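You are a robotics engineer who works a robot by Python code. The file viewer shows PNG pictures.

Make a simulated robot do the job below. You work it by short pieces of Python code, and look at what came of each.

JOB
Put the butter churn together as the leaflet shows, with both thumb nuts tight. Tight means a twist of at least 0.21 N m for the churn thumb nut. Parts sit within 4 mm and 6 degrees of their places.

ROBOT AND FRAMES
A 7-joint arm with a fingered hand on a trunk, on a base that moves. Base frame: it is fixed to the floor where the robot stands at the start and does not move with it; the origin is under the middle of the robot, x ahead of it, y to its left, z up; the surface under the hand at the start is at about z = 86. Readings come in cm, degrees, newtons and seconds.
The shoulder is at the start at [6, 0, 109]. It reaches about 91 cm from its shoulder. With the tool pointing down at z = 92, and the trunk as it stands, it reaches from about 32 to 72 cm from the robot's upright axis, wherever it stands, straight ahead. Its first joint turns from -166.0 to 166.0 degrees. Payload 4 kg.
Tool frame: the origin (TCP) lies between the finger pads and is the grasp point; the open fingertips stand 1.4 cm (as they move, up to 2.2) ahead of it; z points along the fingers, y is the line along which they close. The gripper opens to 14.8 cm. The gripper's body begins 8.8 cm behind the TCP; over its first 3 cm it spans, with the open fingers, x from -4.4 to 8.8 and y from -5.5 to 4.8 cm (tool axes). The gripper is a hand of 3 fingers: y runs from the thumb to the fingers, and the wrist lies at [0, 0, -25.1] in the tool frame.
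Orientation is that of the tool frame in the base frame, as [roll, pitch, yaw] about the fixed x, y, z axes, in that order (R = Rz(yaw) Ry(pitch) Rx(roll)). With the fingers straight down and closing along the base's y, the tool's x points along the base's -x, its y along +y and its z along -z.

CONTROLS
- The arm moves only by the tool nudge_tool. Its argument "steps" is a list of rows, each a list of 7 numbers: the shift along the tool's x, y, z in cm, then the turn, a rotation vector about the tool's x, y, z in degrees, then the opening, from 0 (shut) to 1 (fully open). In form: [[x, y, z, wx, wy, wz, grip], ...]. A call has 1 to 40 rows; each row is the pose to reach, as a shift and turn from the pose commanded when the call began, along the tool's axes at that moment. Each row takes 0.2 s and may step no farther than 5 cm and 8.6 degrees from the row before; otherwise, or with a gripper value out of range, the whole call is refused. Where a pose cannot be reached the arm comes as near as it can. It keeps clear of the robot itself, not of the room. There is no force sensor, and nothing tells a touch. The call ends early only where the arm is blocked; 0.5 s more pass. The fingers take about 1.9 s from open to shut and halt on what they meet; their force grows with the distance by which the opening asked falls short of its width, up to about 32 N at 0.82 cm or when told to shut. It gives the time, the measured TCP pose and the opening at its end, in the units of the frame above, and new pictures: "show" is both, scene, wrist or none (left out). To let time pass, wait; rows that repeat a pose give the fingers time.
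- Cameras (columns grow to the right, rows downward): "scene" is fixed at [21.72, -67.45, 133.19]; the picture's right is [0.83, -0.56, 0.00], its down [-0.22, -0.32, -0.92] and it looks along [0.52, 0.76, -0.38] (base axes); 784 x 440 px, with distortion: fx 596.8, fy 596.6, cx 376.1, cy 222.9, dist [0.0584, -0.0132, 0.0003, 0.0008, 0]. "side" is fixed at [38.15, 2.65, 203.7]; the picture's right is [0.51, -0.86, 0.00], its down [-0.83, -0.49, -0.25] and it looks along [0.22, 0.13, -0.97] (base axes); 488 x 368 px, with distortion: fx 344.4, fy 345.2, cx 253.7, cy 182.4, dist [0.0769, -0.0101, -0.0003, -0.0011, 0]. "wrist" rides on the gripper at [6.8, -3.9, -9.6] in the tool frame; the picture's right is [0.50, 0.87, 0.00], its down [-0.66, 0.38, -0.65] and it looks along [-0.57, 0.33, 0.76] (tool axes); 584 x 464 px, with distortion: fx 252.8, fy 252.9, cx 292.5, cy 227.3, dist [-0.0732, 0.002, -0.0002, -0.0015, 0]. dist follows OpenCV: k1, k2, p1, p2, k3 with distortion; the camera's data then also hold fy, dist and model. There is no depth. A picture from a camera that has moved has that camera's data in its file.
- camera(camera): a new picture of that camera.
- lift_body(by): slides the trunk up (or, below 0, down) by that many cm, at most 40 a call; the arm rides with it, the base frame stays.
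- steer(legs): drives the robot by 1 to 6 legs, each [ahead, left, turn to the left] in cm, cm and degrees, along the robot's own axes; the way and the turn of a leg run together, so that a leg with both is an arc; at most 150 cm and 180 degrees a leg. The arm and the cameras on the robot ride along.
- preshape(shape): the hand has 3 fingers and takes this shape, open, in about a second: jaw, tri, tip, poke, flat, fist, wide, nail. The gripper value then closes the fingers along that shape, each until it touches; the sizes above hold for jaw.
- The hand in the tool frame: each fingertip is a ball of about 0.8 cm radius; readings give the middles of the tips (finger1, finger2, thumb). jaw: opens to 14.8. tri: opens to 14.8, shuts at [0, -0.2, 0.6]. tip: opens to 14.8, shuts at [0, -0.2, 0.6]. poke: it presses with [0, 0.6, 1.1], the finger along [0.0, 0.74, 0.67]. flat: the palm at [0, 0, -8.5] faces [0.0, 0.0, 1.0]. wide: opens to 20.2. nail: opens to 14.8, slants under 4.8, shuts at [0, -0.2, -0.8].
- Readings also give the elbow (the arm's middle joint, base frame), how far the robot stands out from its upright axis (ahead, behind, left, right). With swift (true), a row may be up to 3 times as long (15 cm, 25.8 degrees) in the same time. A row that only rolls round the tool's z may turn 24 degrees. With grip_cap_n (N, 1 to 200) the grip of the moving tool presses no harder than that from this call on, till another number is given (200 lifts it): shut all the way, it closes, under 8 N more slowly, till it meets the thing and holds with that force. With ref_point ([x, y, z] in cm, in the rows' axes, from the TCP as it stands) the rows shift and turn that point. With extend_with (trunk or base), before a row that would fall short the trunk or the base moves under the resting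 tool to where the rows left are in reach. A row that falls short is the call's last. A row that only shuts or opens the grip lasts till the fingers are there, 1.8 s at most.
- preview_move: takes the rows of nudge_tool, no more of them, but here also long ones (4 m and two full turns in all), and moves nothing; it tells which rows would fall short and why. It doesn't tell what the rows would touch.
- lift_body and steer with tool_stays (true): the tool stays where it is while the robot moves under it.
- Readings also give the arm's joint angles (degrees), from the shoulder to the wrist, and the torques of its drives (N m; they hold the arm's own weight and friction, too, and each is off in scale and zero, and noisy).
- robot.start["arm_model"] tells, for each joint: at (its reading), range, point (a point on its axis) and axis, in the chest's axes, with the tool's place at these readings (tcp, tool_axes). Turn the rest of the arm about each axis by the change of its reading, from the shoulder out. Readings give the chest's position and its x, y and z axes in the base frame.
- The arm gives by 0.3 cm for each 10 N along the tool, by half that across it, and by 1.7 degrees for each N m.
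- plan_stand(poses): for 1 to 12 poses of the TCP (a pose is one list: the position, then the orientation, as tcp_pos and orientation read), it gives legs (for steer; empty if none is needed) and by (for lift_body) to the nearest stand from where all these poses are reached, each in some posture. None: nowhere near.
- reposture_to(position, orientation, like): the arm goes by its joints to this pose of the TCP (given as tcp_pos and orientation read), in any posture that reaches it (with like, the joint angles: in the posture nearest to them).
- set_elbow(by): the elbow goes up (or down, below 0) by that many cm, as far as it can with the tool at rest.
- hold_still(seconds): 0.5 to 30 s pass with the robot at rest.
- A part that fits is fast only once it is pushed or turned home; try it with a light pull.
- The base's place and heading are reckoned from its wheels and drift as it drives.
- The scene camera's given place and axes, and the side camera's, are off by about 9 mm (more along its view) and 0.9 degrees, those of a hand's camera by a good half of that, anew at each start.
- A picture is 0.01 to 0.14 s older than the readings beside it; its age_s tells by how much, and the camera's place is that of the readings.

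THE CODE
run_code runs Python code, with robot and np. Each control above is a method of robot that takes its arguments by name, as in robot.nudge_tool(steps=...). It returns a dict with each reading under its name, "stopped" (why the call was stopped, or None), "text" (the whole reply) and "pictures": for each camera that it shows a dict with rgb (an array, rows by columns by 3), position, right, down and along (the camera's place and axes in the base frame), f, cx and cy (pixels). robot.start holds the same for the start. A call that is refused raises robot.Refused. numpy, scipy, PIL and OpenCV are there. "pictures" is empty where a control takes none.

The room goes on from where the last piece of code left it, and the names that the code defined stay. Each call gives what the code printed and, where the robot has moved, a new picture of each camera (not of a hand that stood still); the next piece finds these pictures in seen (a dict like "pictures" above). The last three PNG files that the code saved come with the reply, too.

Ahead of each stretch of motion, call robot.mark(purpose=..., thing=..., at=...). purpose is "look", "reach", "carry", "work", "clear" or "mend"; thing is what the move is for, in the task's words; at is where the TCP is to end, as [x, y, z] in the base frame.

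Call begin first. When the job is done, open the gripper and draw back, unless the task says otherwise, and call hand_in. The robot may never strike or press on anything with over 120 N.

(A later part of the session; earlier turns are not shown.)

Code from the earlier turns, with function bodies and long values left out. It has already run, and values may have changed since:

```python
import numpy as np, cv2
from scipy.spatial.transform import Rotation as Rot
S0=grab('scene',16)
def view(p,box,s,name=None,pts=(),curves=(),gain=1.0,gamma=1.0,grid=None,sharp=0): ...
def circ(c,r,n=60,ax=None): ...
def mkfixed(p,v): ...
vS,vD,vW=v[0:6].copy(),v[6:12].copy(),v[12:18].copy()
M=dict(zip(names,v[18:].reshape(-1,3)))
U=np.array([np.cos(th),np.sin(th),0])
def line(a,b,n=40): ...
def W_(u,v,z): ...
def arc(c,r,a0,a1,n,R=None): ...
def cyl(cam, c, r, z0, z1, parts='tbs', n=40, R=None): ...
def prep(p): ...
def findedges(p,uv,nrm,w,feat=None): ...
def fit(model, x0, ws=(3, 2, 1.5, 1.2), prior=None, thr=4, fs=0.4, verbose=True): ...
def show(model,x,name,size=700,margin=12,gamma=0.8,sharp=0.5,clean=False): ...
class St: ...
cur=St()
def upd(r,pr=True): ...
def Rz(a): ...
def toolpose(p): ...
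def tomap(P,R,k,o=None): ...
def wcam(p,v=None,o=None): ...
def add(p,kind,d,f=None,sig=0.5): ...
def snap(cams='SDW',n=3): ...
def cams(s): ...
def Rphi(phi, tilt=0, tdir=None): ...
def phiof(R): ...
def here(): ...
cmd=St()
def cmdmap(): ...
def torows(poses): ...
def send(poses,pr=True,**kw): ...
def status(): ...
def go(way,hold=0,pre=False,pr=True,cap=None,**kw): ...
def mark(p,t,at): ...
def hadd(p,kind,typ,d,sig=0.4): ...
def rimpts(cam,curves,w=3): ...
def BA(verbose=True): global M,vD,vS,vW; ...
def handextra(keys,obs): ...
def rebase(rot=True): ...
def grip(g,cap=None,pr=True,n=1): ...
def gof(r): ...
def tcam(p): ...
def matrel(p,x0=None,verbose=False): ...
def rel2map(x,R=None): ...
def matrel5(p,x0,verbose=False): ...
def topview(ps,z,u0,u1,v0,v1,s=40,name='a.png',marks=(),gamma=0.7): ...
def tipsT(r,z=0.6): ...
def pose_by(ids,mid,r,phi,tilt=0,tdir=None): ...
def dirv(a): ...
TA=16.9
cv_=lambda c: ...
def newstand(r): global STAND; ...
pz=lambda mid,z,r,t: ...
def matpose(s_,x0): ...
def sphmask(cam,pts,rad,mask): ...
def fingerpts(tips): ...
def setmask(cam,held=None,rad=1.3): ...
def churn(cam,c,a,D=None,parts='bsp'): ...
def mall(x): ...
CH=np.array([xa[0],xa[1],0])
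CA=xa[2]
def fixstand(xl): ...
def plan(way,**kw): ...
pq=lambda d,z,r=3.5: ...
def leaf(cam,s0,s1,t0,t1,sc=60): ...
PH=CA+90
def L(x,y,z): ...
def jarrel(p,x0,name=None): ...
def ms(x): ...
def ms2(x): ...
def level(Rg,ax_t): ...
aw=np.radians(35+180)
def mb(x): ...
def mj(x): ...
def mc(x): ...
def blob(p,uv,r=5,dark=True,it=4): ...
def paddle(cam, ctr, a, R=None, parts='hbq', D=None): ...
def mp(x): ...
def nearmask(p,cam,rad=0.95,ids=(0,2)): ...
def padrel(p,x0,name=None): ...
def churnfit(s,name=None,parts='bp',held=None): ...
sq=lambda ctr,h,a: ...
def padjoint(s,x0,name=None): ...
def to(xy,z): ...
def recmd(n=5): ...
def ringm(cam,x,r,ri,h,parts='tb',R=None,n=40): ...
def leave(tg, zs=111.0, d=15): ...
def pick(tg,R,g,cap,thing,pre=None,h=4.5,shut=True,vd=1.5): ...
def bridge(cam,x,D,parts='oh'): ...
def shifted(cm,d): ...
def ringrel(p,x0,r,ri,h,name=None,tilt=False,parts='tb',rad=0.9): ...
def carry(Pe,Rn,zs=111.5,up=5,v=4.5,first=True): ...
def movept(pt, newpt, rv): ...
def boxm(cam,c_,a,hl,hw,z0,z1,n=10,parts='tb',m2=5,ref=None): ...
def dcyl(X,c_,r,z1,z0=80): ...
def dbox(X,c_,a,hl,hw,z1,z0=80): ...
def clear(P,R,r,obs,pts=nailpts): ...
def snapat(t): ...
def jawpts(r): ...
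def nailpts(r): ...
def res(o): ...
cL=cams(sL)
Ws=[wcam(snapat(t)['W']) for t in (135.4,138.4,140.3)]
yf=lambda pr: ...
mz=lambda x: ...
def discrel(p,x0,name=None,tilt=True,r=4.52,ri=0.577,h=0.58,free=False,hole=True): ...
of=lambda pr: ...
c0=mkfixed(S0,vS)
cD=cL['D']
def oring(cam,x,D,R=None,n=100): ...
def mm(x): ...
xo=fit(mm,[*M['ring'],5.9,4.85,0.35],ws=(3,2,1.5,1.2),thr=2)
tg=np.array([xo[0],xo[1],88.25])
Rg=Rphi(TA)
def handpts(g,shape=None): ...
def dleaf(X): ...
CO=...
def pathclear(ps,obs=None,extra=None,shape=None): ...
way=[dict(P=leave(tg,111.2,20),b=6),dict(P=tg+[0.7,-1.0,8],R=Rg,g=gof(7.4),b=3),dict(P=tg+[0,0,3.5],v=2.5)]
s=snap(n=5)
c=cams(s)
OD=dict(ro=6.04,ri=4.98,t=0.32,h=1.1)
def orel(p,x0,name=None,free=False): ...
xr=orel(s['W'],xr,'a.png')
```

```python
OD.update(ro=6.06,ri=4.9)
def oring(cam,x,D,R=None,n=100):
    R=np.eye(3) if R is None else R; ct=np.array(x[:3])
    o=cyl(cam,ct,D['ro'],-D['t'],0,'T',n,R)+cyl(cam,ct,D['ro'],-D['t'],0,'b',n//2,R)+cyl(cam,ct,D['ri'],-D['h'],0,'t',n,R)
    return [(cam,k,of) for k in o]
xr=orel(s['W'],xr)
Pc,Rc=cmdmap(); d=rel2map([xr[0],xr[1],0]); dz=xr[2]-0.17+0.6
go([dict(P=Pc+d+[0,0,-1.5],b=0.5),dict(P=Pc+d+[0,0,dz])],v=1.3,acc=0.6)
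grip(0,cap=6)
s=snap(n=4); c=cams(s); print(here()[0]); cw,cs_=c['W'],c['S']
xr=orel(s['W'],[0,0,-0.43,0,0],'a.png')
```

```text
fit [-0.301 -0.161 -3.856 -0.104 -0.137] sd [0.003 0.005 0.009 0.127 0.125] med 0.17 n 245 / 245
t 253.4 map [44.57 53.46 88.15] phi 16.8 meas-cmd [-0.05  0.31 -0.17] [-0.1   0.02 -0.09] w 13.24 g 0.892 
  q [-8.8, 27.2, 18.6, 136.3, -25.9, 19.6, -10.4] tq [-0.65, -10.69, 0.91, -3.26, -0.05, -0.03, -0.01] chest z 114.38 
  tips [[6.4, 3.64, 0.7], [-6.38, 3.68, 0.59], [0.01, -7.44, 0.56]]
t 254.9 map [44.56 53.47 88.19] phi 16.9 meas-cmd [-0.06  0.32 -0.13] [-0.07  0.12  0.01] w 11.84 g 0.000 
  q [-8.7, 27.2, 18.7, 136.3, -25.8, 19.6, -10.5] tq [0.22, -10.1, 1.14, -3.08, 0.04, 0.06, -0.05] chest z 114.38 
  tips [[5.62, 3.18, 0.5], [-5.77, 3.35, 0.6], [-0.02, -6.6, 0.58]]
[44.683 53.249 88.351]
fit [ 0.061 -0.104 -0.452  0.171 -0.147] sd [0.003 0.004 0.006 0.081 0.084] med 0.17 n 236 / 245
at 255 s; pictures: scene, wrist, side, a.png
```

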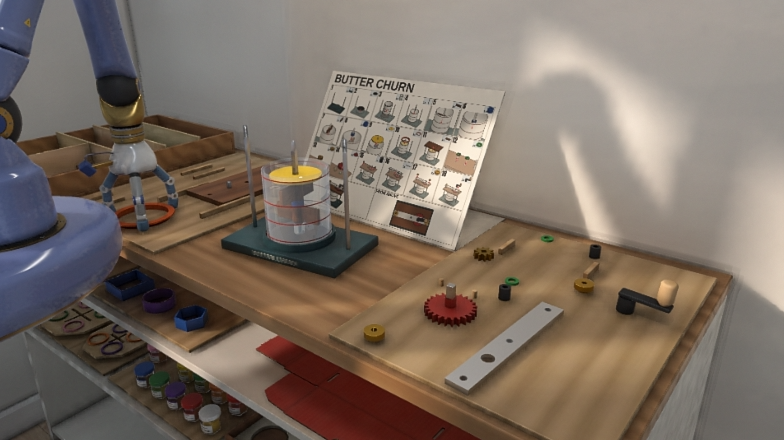

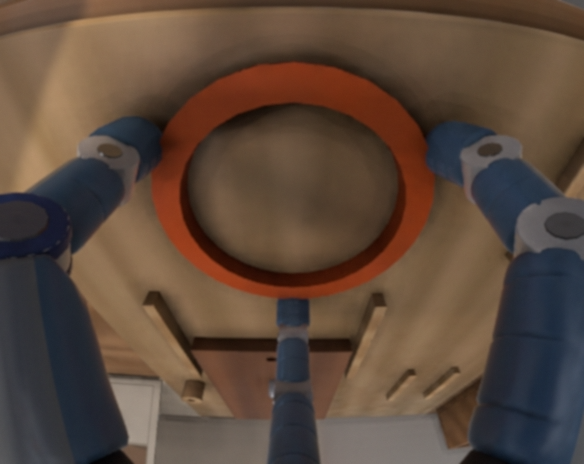

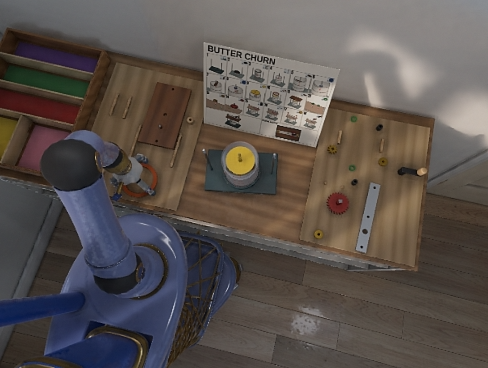

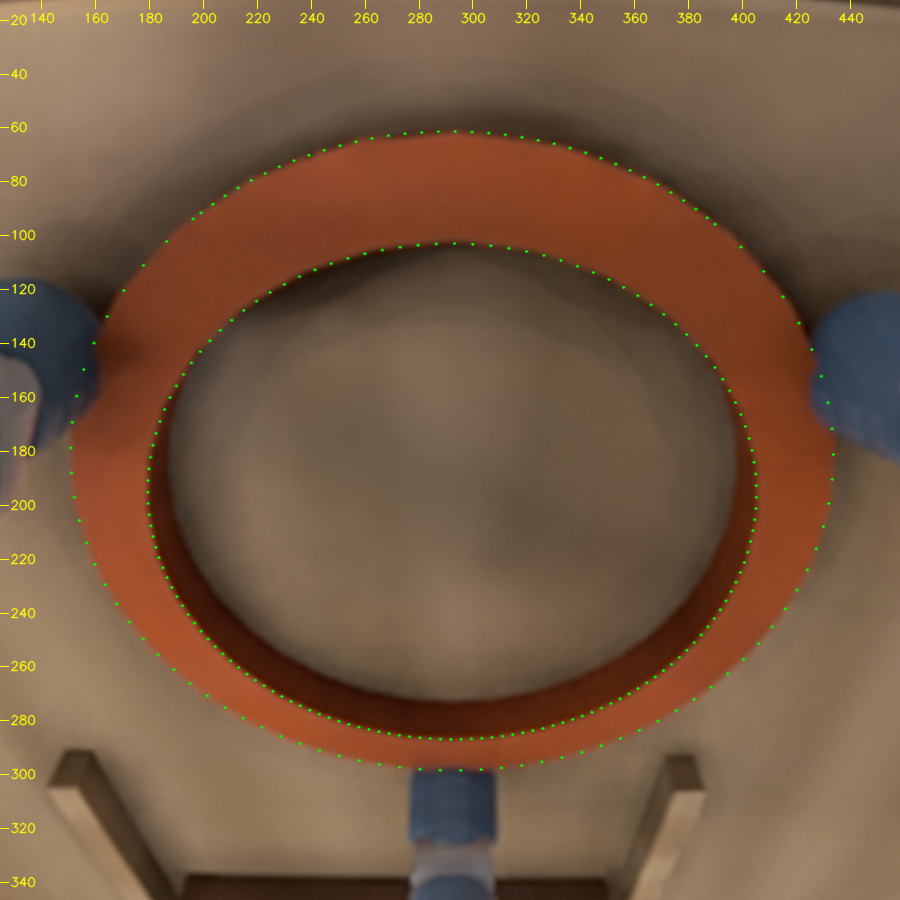

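```python
Pc,Rc=cmdmap(); mark('carry','orange ring',L(0,0,102.3))
send([(Pc+[0,0,z],Rc,0) for z in (0.15,0.5,1.1,1.9,2.7,3.5)])
s=snap('W',n=3); xr=orel(s['W'],xr)
Rn=Rphi(PH); Pe=L(0,0,103.6)-rel2map(xr[:3],Rn); Pc=cmdmap()[0]
e=Pc[:2]-CH[:2]; e/=np.linalg.norm(e)
way=[dict(P=Pc+[0,0,3],b=2),dict(P=np.array([*(CH[:2]+e*22),111.2]),R=Rn,b=5),dict(P=np.array([*Pe[:2],111.2]),b=3),dict(P=Pe)]
ringpts=np.vstack([circ([0,0,0.45],6.06,24),circ([0,0,1.55],5.3,24)])
cmd.g=gof(6.6); print(pathclear([(p[0],p[1],gof(6.6)) for p in plan(way,v=4,acc=1.0)],extra=ringpts)); cmd.g=0
```

```text
t 257.0 map [44.8  53.32 91.85] phi 16.9 meas-cmd [0.18 0.17 0.03] [-0.1   0.02  0.01] w 11.7 g 0.000 
  q [-3.5, 21.4, 24.5, 136.0, -20.3, 25.9, -15.6] tq [-0.26, -9.55, 1.24, -4.06, 0.04, 0.07, -0.05] chest z 114.38 
  tips [[5.62, 3.18, 0.5], [-5.77, 3.35, 0.6], [0.02, -6.62, 0.71]]
fit [ 0.061 -0.096 -0.451  0.038 -0.381] sd [0.003 0.005 0.007 0.092 0.103] med 0.19 n 220 / 245
{'postL': (1.75, 9), 'postR': (4.04, 16), 'shaft': (3.33, 12), 'jar': (0.6, 16), 'leaf': (15.13, 16), 'wall': (26.79, 14)}
at 257 s; pictures: scene, wrist, side
```

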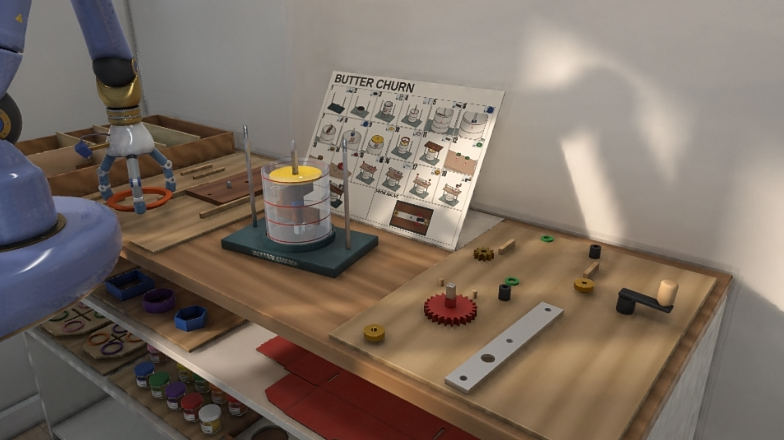

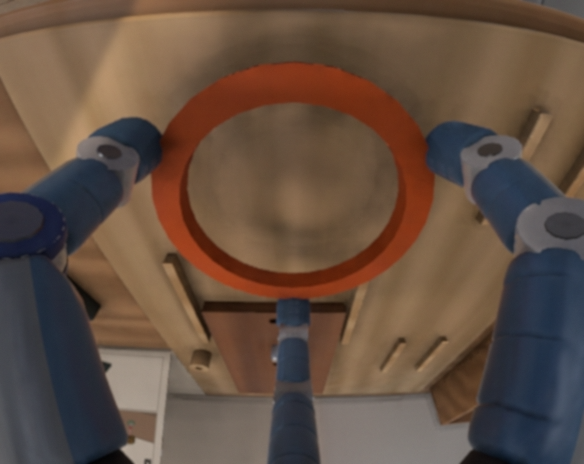

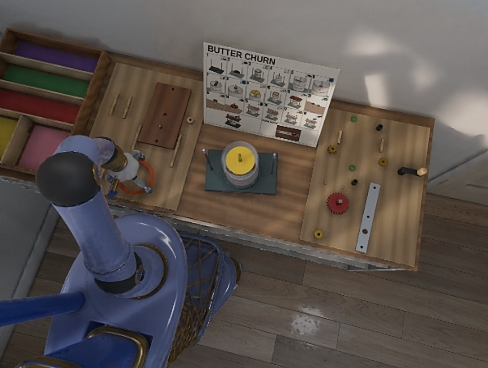

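```python
o_=snapat(248.6); xl0=churnfit(o_); cw_=wcam(o_['W'])
def mj(x): return [(cw_,arc(x[:3],x[3],aw+0.8,aw+2*np.pi-0.8,80)),(cw_,arc(x[:3],x[4],aw+0.9,aw+2.0,20)),(cw_,arc(x[:3],x[4],aw-2.0,aw-0.9,20))]
aw=np.radians(PH+180); xj=fit(mj,[*CH[:2],101.45,5.77,5.4],ws=(2,1.5,1.2),prior=[1,1,0.02,1,1],thr=2); show(mj,xj,'c.png',800)
J=xj[:2]-(xl0[:2]-CH[:2]); print('jar axis',J)
go(way,v=4,acc=1.0)
s=snap(n=5); c=cams(s); print(here()[0]); cw,cs_=c['W'],c['S']
xr=orel(s['W'],xr); P,R=here(); ct=P+rel2map(xr[:3],R)
xl=churnfit(s,held=[circ(ct,6.2,30)]); Jn=J+xl[:2]-CH[:2]; print(ct,Jn,Jn-ct[:2])
view(s['W'],(132,20,452,320),3,'a.png',gamma=0.8,sharp=0.8,grid=20,curves=[cw.proj(circ([*Jn,101.45],5.77,80)),(cw.proj(circ([*Jn,101.45],5.4,80)),1)])
view(s['S'],(245,125,345,195),10,'b.png',gamma=0.8,sharp=0.8,grid=10)
```

```text
fit [ 65.281  24.051 -63.279] sd [0.008 0.01  0.05 ] med 0.19 n 135 / 192
fit [ 65.348  24.147 101.45    5.857   5.457] sd [0.014 0.008 0.027 0.01  0.011] med 0.2 n 113 / 120
jar axis [65.343 24.183]
t 260.9 map [ 65.29  24.26 104.07] phi 26.6 meas-cmd [0.11 0.12 0.02] [-0.12 -0.39 -0.07] w 11.65 g 0.000 
  q [36.3, 21.6, 11.8, 103.1, -5.3, 55.5, -92.5] tq [-0.34, -12.67, 0.57, -6.05, 0.02, -0.08, 0.0] chest z 114.4 
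  tips [[5.62, 3.18, 0.5], [-5.77, 3.35, 0.6], [0.09, -6.64, 0.64]]
[ 65.291  24.118 104.088]
fit [ 0.076 -0.124 -0.436 -0.068 -0.296] sd [0.003 0.005 0.007 0.087 0.099] med 0.19 n 194 / 245
fit [ 65.277  23.936 -63.156] sd [0.011 0.018 0.134] med 0.37 n 57 / 192
[ 65.417  24.04  103.652] [65.344 24.032] [-0.072 -0.008]
at 261 s; pictures: scene, wrist, side, c.png, a.png, b.png
```

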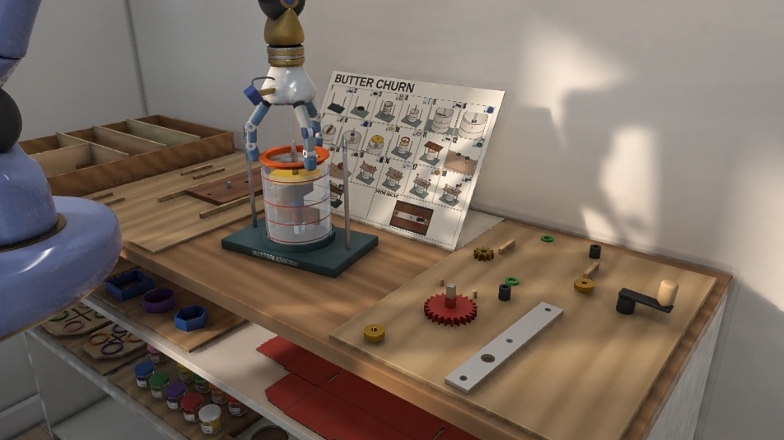

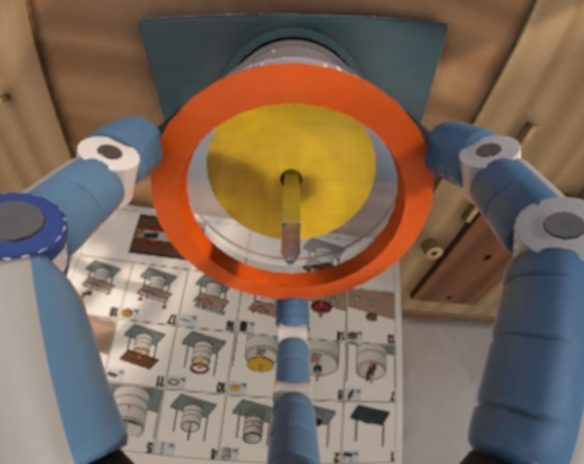

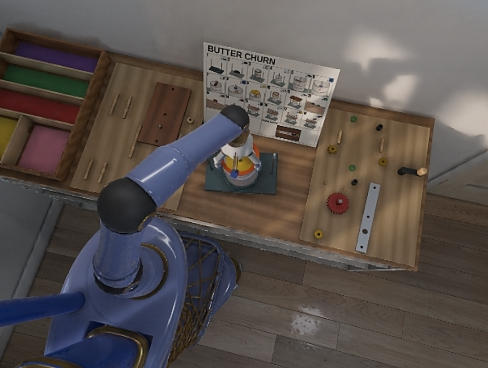

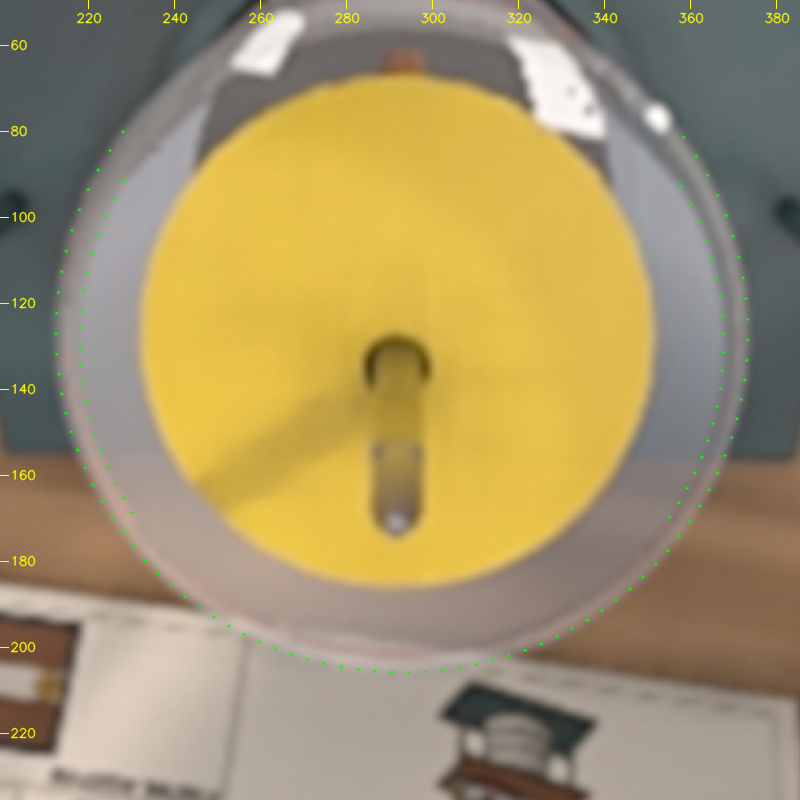

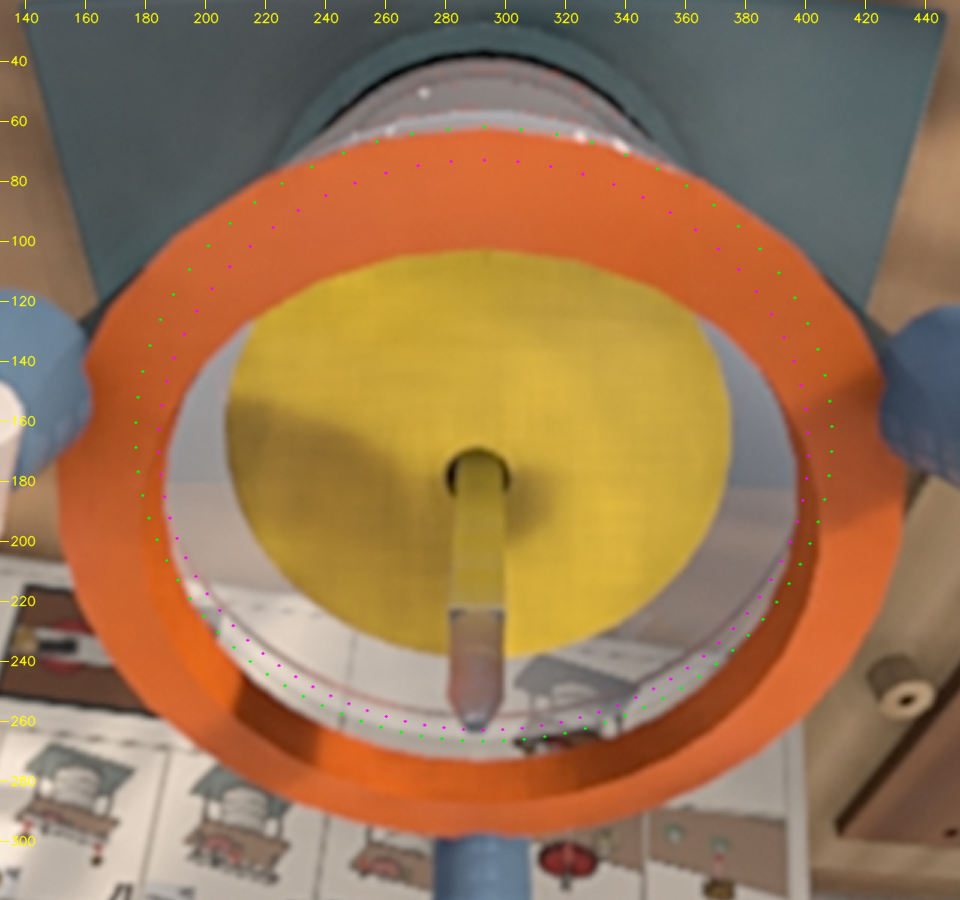

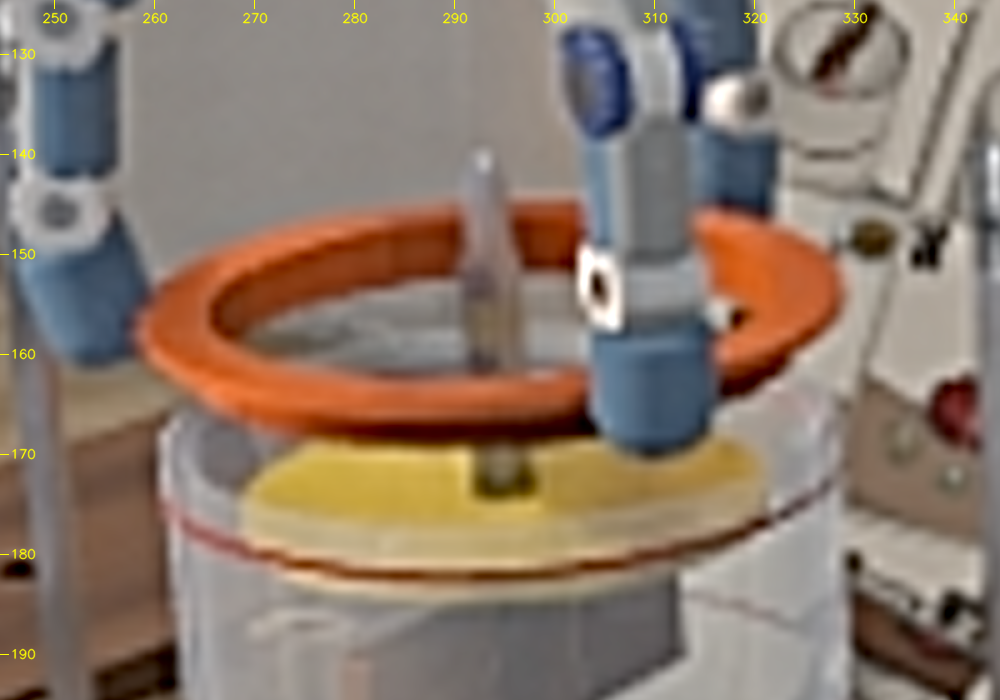

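```python
cc=cams(o_); o_['S'].pop('mask',None); setmask(cc['S'])
mk=np.zeros(s['W']['rgb'].shape[:2],np.uint8); f=s['W']['f32']; mk[(f[...,0]-f[...,2]>60)]=1; s['W']['mask']=cv2.dilate(mk,np.ones((3,3)))>0
def mj(x):
    a=np.arctan2(*(cc['S'].pos-CH)[1::-1]); cwn=shifted(cw,[x[7],x[8],0]); cwo=shifted(cw_,[x[5],x[6],0])
    o=[(cwo,arc(x[:3],x[3],aw+0.8,aw+2*np.pi-0.8,80)),(cwo,arc(x[:3],x[4],aw+0.9,aw+2.0,20)),(cwo,arc(x[:3],x[4],aw-2.0,aw-0.9,20))]
    o+=[(cc['S'],k) for k in cyl(cc['S'],x[:2],x[3],90,x[2],'Ts',80)]+[(cc['S'],arc(x[:3],x[4],a-1.2,a+1.2,30))]
    o+=[(cwn,arc(x[:3],x[3],aw-0.35,aw+0.35,20)),(cwn,arc(x[:3],x[3],aw+np.pi-1.0,aw+np.pi+1.0,40))]
    o+=[(cwo,k) for k in churn(cwo,CH[:2],CA,parts='b')]
    return o
xj=fit(mj,[*J,101.5,5.83,5.45,0,0,0.1,0.1],ws=(3,2,1.5,1.2),thr=2); show(mj,xj,'a.png',650)
print('rim in this picture',xj[:2]-xj[7:9],'ring',ct)
def mo(x): return oring(cs_,x,OD)
setmask(cs_); xs=fit(mo,ct,prior=[0.1,0.1,0.1],thr=2); print((xs[:2]-xj[:2])@cs_.R[0][:2])
```

```text
fit [ 65.329  24.179 101.431   5.85    5.461  -0.018   0.032   0.111   0.125] sd [0.014 0.014 0.016 0.008 0.009 0.01  0.01  0.016 0.022] med 0.2 n 343 / 394
rim in this picture [65.219 24.054] ring [ 65.417  24.04  103.652]
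fit [ 65.409  24.392 103.708] sd [0.103 0.203 0.068] med 0.11 n 71 / 175
-0.052414556198729215
at 261 s; pictures: a.png
```

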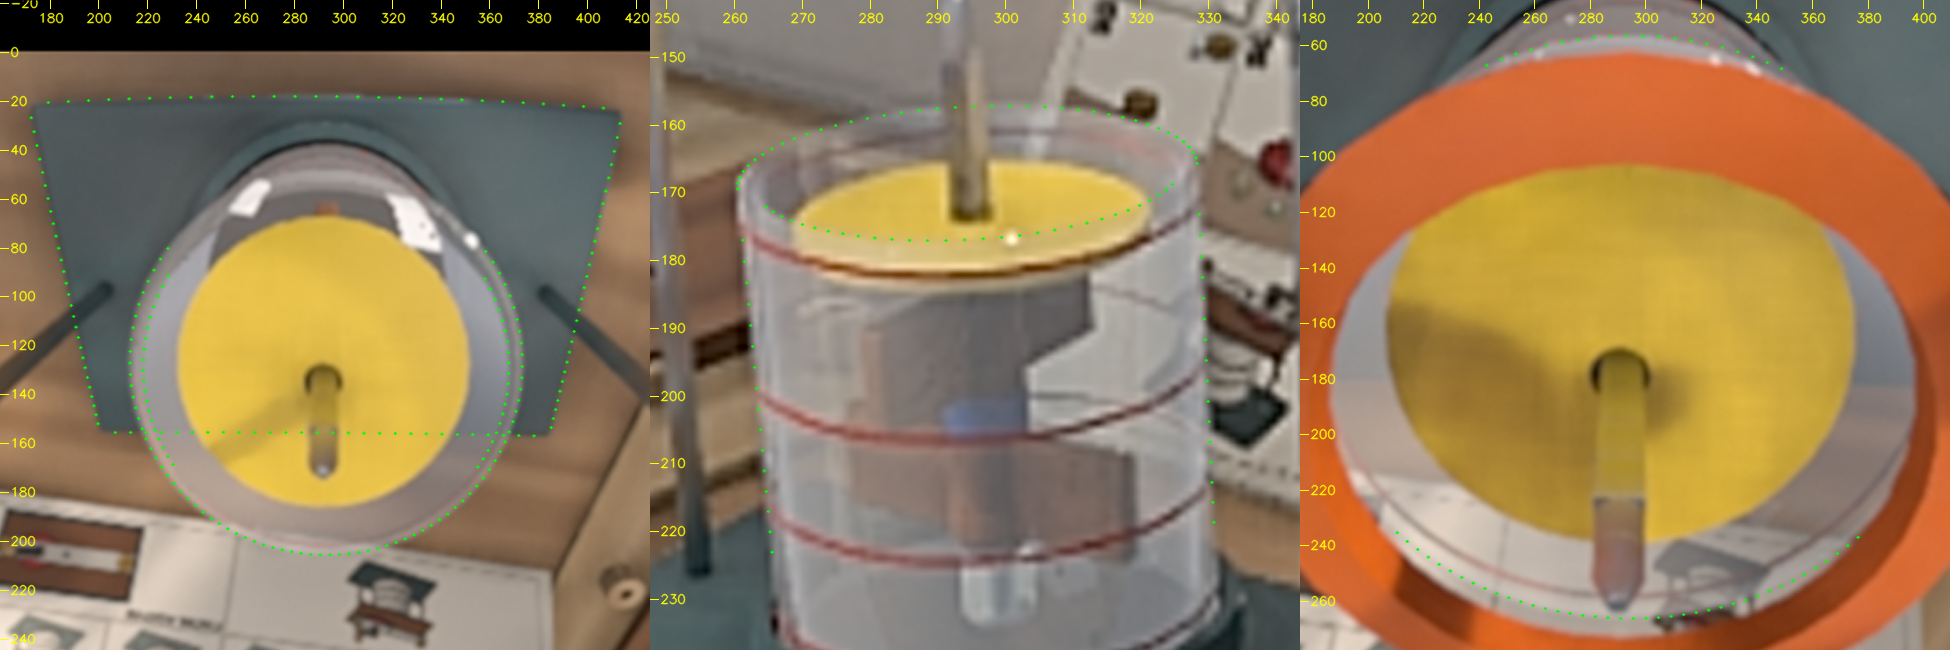

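```python
tc=tcam(s['W']); mk=np.zeros(s['W']['rgb'].shape[:2],np.uint8); mk[(f[...,0]-f[...,1]>55)]=1; s['W']['mask']=cv2.dilate(mk,np.ones((5,5)))>0
def md(x): return [(tc,arc(x[:3],4.52,-1.9,1.9,80),yf),(tc,arc(x[:3],0.577,1.3,2*np.pi-1.3,14))]
xd=fit(md,[0,-0.1,100.45-P[2]],ws=(4,3,2,1.5),thr=3); show(lambda x:[i[:2] for i in md(x)],xd,'a.png',800)
print('rim rel',xd[:2]+[0.083,0.053],'ring rel',xr[:2], 'z',xd[2]+P[2])
g=s['S']['f32']; print(np.round(g[158,254:264,0]-g[158,254:264,1]),np.round(g[153,324:333,0]-g[153,324:333,1]))
print([np.round(cs_.proj(circ([*xj[:2],z],r_,200))[:,0].min(),2) for z,r_ in((103.5,6.06),)],np.round(cs_.proj(circ([*xj[:2],103.5],6.06,200))[:,0].max(),2))
```

```text
fit [-0.094 -0.177 -3.868] sd [0.012 0.005 0.012] med 0.21 n 89 / 94
rim rel [-0.011 -0.124] ring rel [ 0.076 -0.124] z 100.21971253683415
[-15. -13.  -8.   7.  37.  71.  91.  97.  98.  99.] [105. 103. 101.  95.  77.  49.  24.  12.   8.]
[np.float64(258.12)] 328.98
at 261 s; pictures: a.png
```

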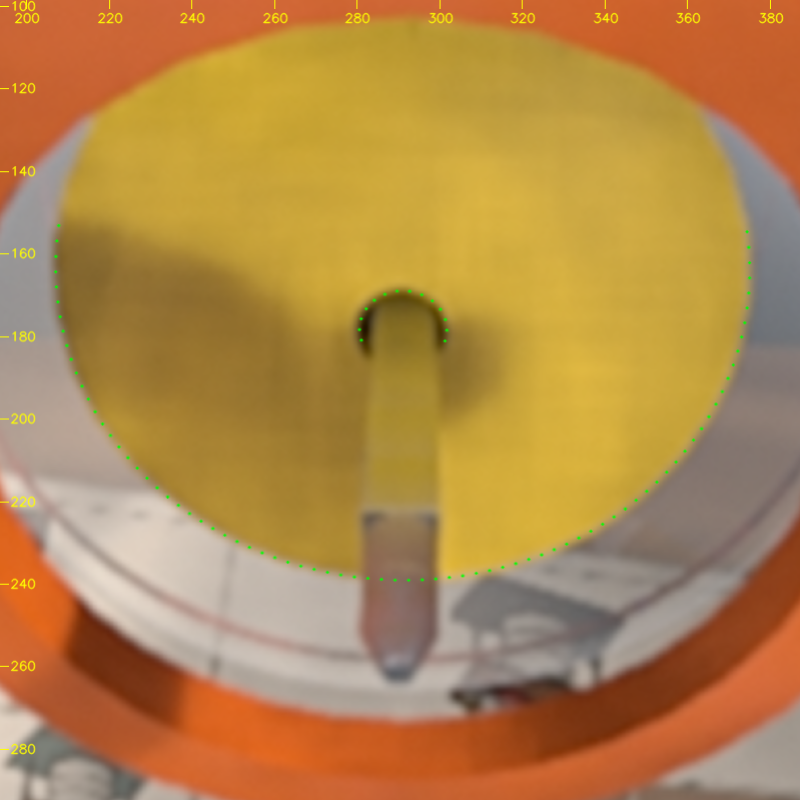

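```python
Pc,Rc=cmdmap(); d=rel2map([-0.1,0,0])
go([dict(P=Pc+d+[0,0,-0.6],b=0.2),dict(P=Pc+d+[0,0,-1.95])],v=0.5,acc=0.4)
s=snap(n=5); c=cams(s); print(here()[0]); cw,cs_=c['W'],c['S']
xr=orel(s['W'],xr); P,R=here(); ct=P+rel2map(xr[:3],R); print(ct)
view(s['S'],(245,135,345,195),10,'b.png',gamma=0.8,sharp=0.8,grid=10,curves=[cs_.proj(circ([*xj[:2],101.75],6.06,60))])
```

```text
t 262.1 map [ 65.23  24.16 102.21] phi 26.6 meas-cmd [0.14 0.06 0.11] [-0.12 -0.29 -0.07] w 11.65 g 0.000 
  q [36.2, 23.2, 11.5, 104.6, -5.7, 52.4, -92.2] tq [-0.39, -13.03, 0.65, -5.86, -0.03, -0.1, -0.02] chest z 114.39 
  tips [[5.62, 3.18, 0.5], [-5.77, 3.35, 0.6], [0.09, -6.64, 0.64]]
[ 65.274  24.129 102.027]
fit [ 0.07  -0.134 -0.438 -0.108 -0.131] sd [0.003 0.005 0.007 0.092 0.103] med 0.24 n 188 / 245
[ 65.398  24.039 101.59 ]
at 262 s; pictures: scene, wrist, side, b.png
```

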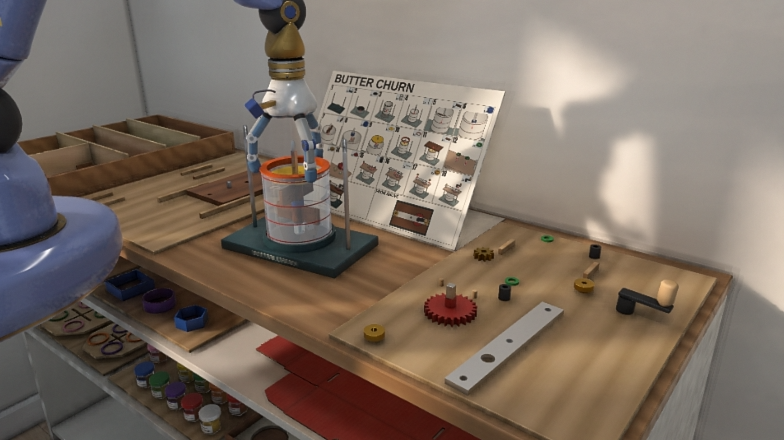

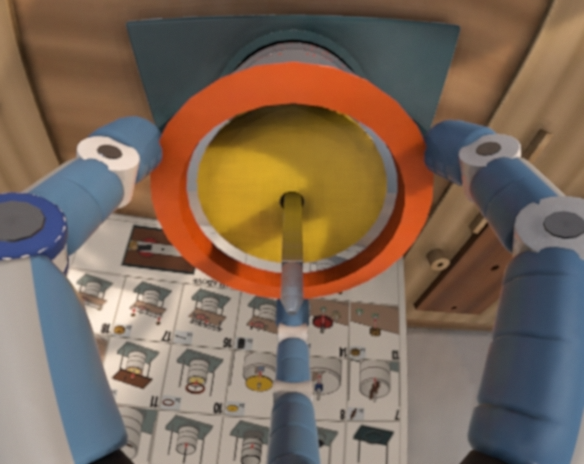

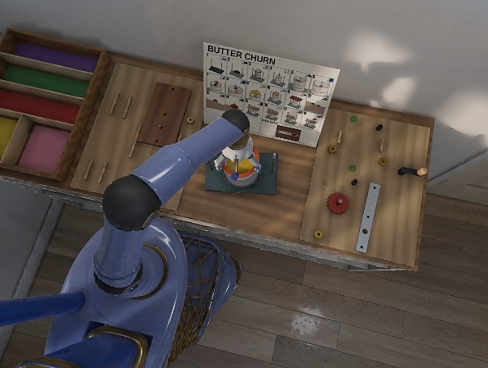

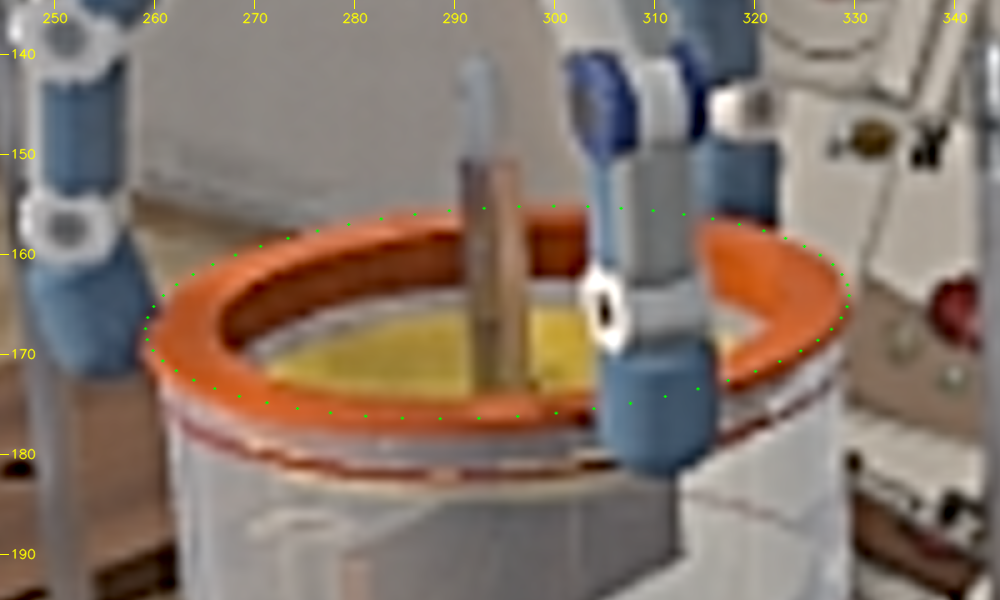

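```python
Pc,Rc=cmdmap()
send([(Pc+[0,0,-0.15],Rc,0)])
mark('clear','orange ring',L(0,0,111))
send([(Pc+[0,0,-0.1],Rc,gof(7.0)),(Pc+[0,0,-0.1],Rc,gof(7.6))],pr=False)
go([dict(P=Pc+[0,0,9.0],g=1.0)],v=3,acc=0.9)
s=snap(n=6); c=cams(s); print(here()[0]); cw,cs_,cd=c['W'],c['S'],c['D']
xr=orel(s['W'],[0.07,-0.13,101.75-here()[0][2],0,0],'a.png'); print('ring top',here()[0][2]+xr[2])
view(s['S'],(245,135,345,195),10,'b.png',gamma=0.8,sharp=0.8,grid=10,curves=[cs_.proj(circ([*xj[:2],101.75],6.06,60))])
topview([wcam(snapat(232.0)['W']),Ws[2],cL['D']],87.8,62,100,22,50,s=22,name='c.png')
```

```text
t 262.6 map [ 65.31  24.23 101.99] phi 26.6 meas-cmd [0.22 0.13 0.04] [-0.12 -0.39 -0.07] w 11.65 g 0.000 
  q [36.1, 23.3, 11.5, 104.7, -5.8, 52.3, -92.2] tq [-0.55, -12.08, 0.6, -5.82, -0.06, 0.02, 0.0] chest z 114.4 
  tips [[5.62, 3.18, 0.5], [-5.77, 3.35, 0.6], [0.09, -6.64, 0.64]]
t 265.6 map [ 65.22  24.24 111.15] phi 26.6 meas-cmd [0.13 0.14 0.05] [-0.12 -0.39 -0.07] w 14.63 g 1.000 
  q [36.7, 16.8, 12.1, 96.7, -3.8, 66.5, -93.7] tq [-0.46, -11.12, 0.58, -6.83, -0.04, 0.04, -0.02] chest z 114.39 
  tips [[6.97, 4.11, 0.65], [-7.12, 4.09, 0.6], [0.02, -8.16, 0.61]]
[ 65.153  24.216 111.106]
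fit [ 0.066 -0.22  -9.513 -0.032  0.526] sd [0.004 0.007 0.02  0.224 0.247] med 0.21 n 203 / 245
ring top 101.59339712656326
at 266 s; pictures: scene, wrist, side, a.png, b.png, c.png
```

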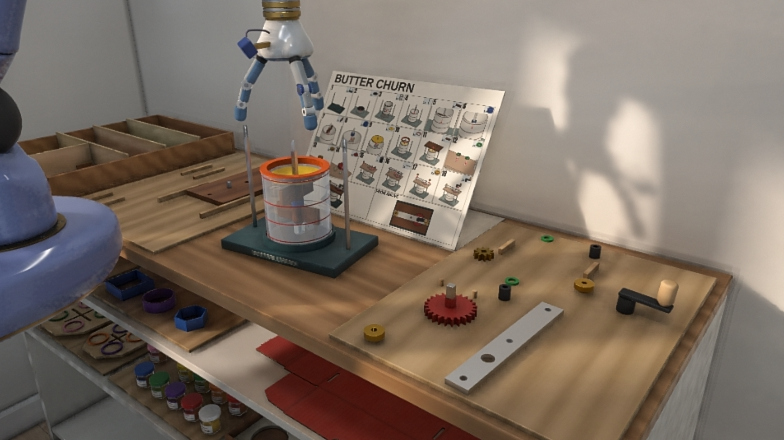

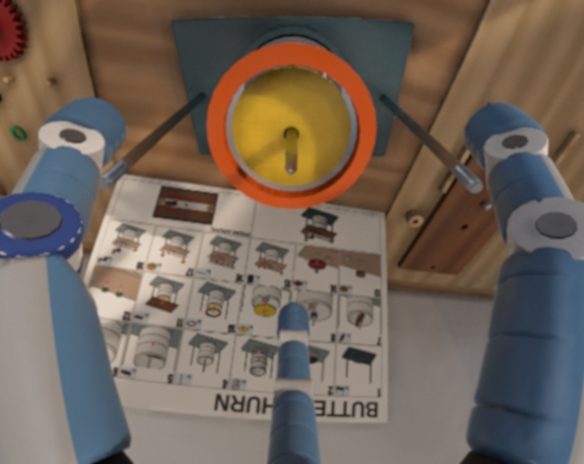

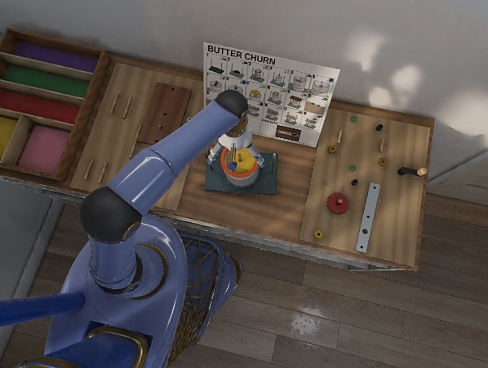

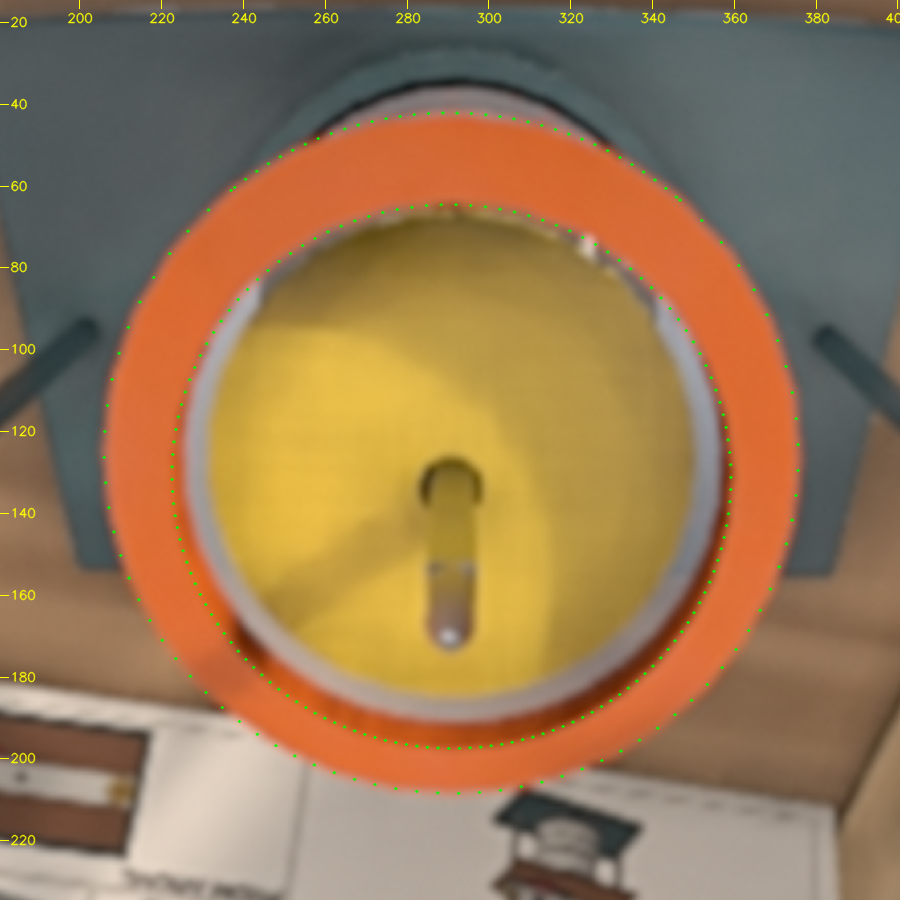

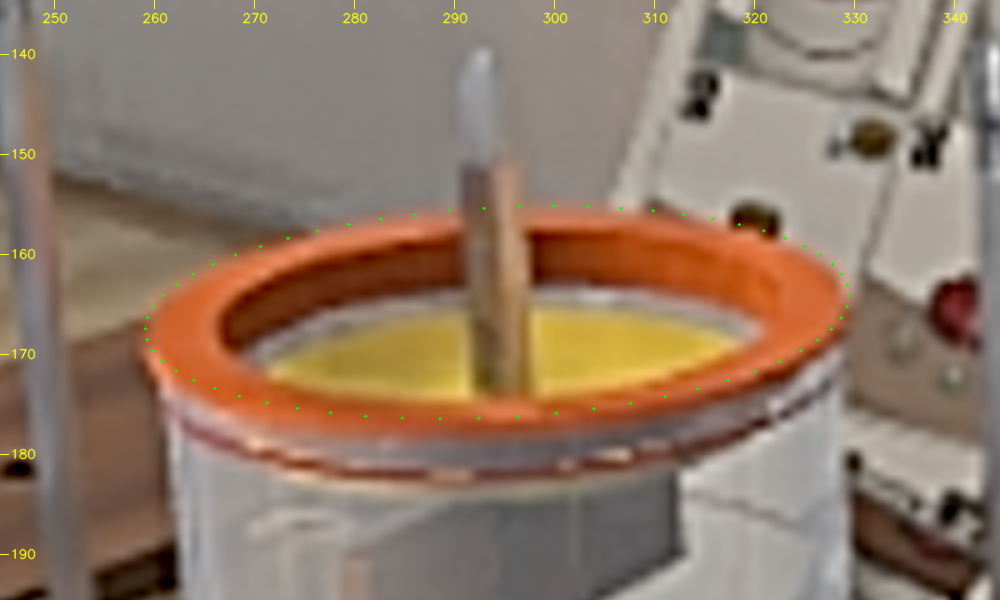

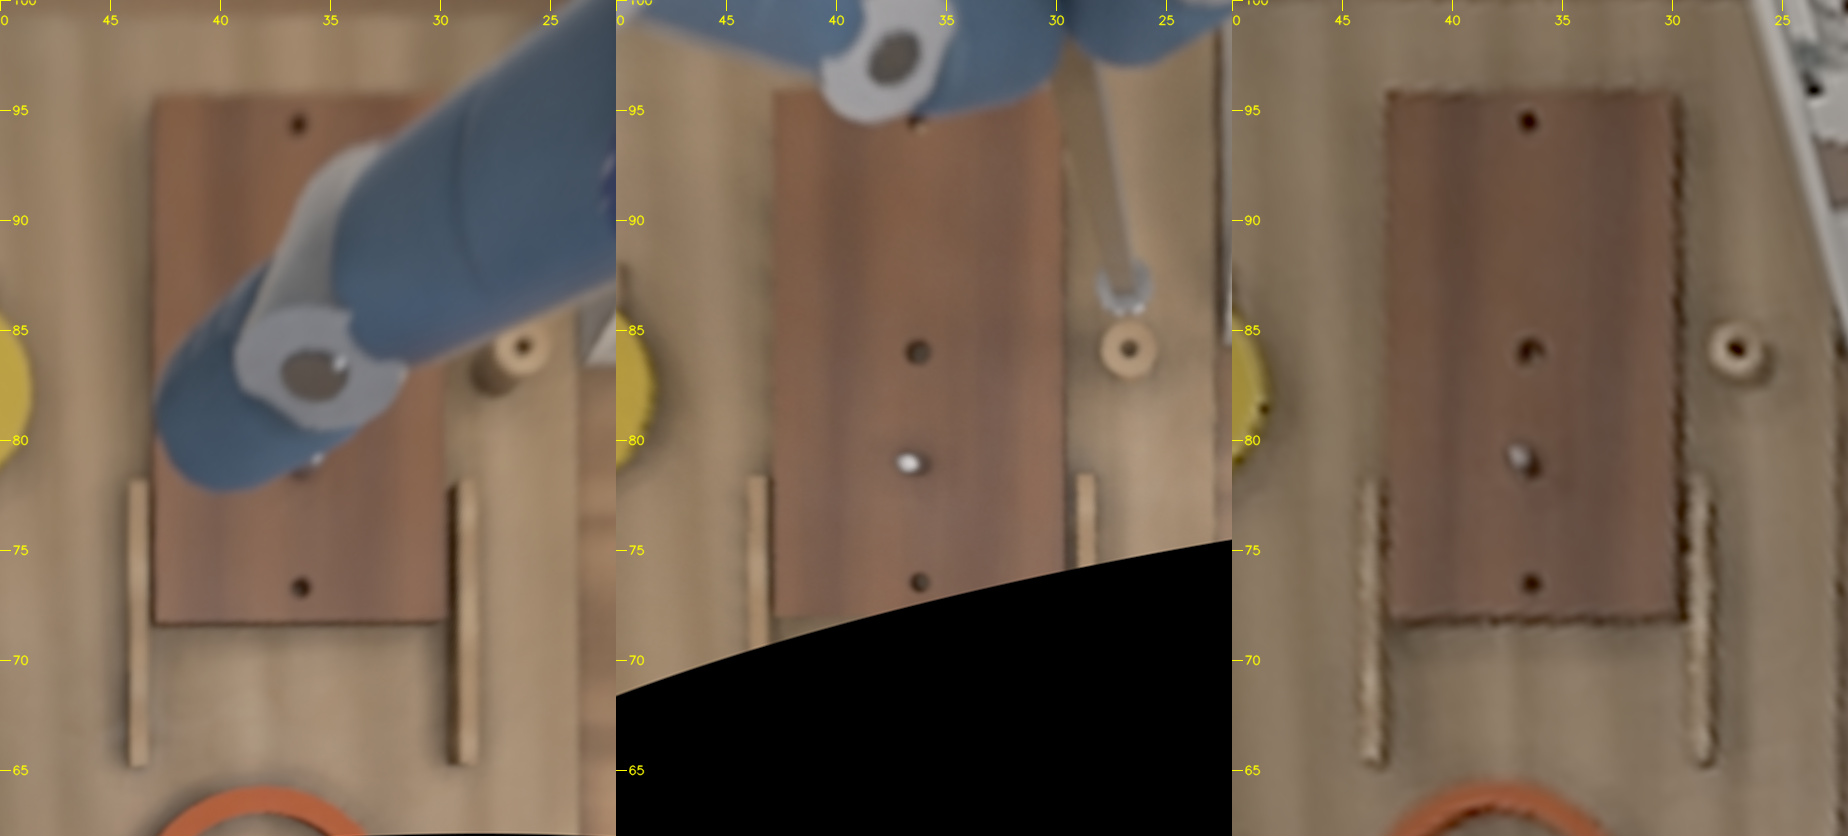

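```python
LD=dict(hl=11.95,hw=6.52,h=1.25,r0=0.45,rc=0.55,xs=-5.06,rs=0.4,hs=1.45)
def lidm(cam,ct,a,D=None,R=None,parts='obh',ref=None):
    D=D or LD; Q=(np.eye(3) if R is None else R)@Rz(a); ct=np.array(ct[:3],float); Lp=lambda x,y,z=0:ct+Q@np.array([x,y,z]); o=[]; hl,hw,h=D['hl'],D['hw'],D['h']
    d=(cam.pos-ct)@Q if ref is None else (cam.pos-np.array(ref[:3]))@Rz(ref[3])
    if 'o' in parts:
        for (x0,y0,x1,y1,vis) in [(-hl,-hw,hl,-hw,d[1]<-6.5),(hl,-hw,hl,hw,d[0]>12),(hl,hw,-hl,hw,d[1]>6.5),(-hl,hw,-hl,-hw,d[0]<-12)]:
            n=50 if y0==y1 else 28
            o.append(line(Lp(x0,y0),Lp(x1,y1),n)[1:-1])
            if vis and 'b' in parts: o.append(line(Lp(x0,y0,-h),Lp(x1,y1,-h),n)[1:-1])
    if 'h' in parts:
        for xx,r in ((-10.4,D['r0']),(0,D['rc']),(10.4,D['r0'])): o.append(arc(Lp(xx,0),r,0,2*np.pi*15/16,16,Q))
    return [(cam,k) for k in o]
W6=wcam(snapat(232.0)['W']); W7=wcam(snapat(252.0)['W'])
for cm in (W6,W7,*Ws): cm.p.pop('mask',None); setmask(cm,rad=1.2)
c0.p.pop('mask',None); ref=[*M['lid_h2'],17.3]
def mm(x):
    D=dict(LD,hl=x[4],hw=x[5],h=x[2]-86.83,r0=x[6],rc=x[7]); o=lidm(c0,x,x[3],D,ref=ref)+lidm(cD,x,x[3],D,parts='oh',ref=ref)
    for i,cm in enumerate((W6,W7,Ws[0],Ws[2])): o+=lidm(shifted(cm,[*x[8+2*i:10+2*i],0]),x,x[3],D,ref=ref)
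    return o
xL=fit(mm,[*ref,11.95,6.52,0.45,0.55,0.2,-0.1,0.2,-0.1,0,0,0,0],ws=(3,2,1.5,1.2)); show(mm,xL,'a.png',620)
LD.update(hl=xL[4],hw=xL[5],h=xL[2]-86.83,r0=xL[6],rc=xL[7]); M['lid']=xL[:4].copy()
```

```text
fit [69.722 59.344 87.961 17.194 11.942  6.631  0.4    0.489  0.242  0.099  0.038  0.274  0.019  0.087 -0.057 -0.002] sd [0.018 0.022 0.01  0.04  0.01  0.006 0.012 0.022 0.019 0.026 0.022 0.023 0.024 0.023 0.029 0.024] med 0.2 n 914 / 1446
at 266 s; pictures: a.png
```

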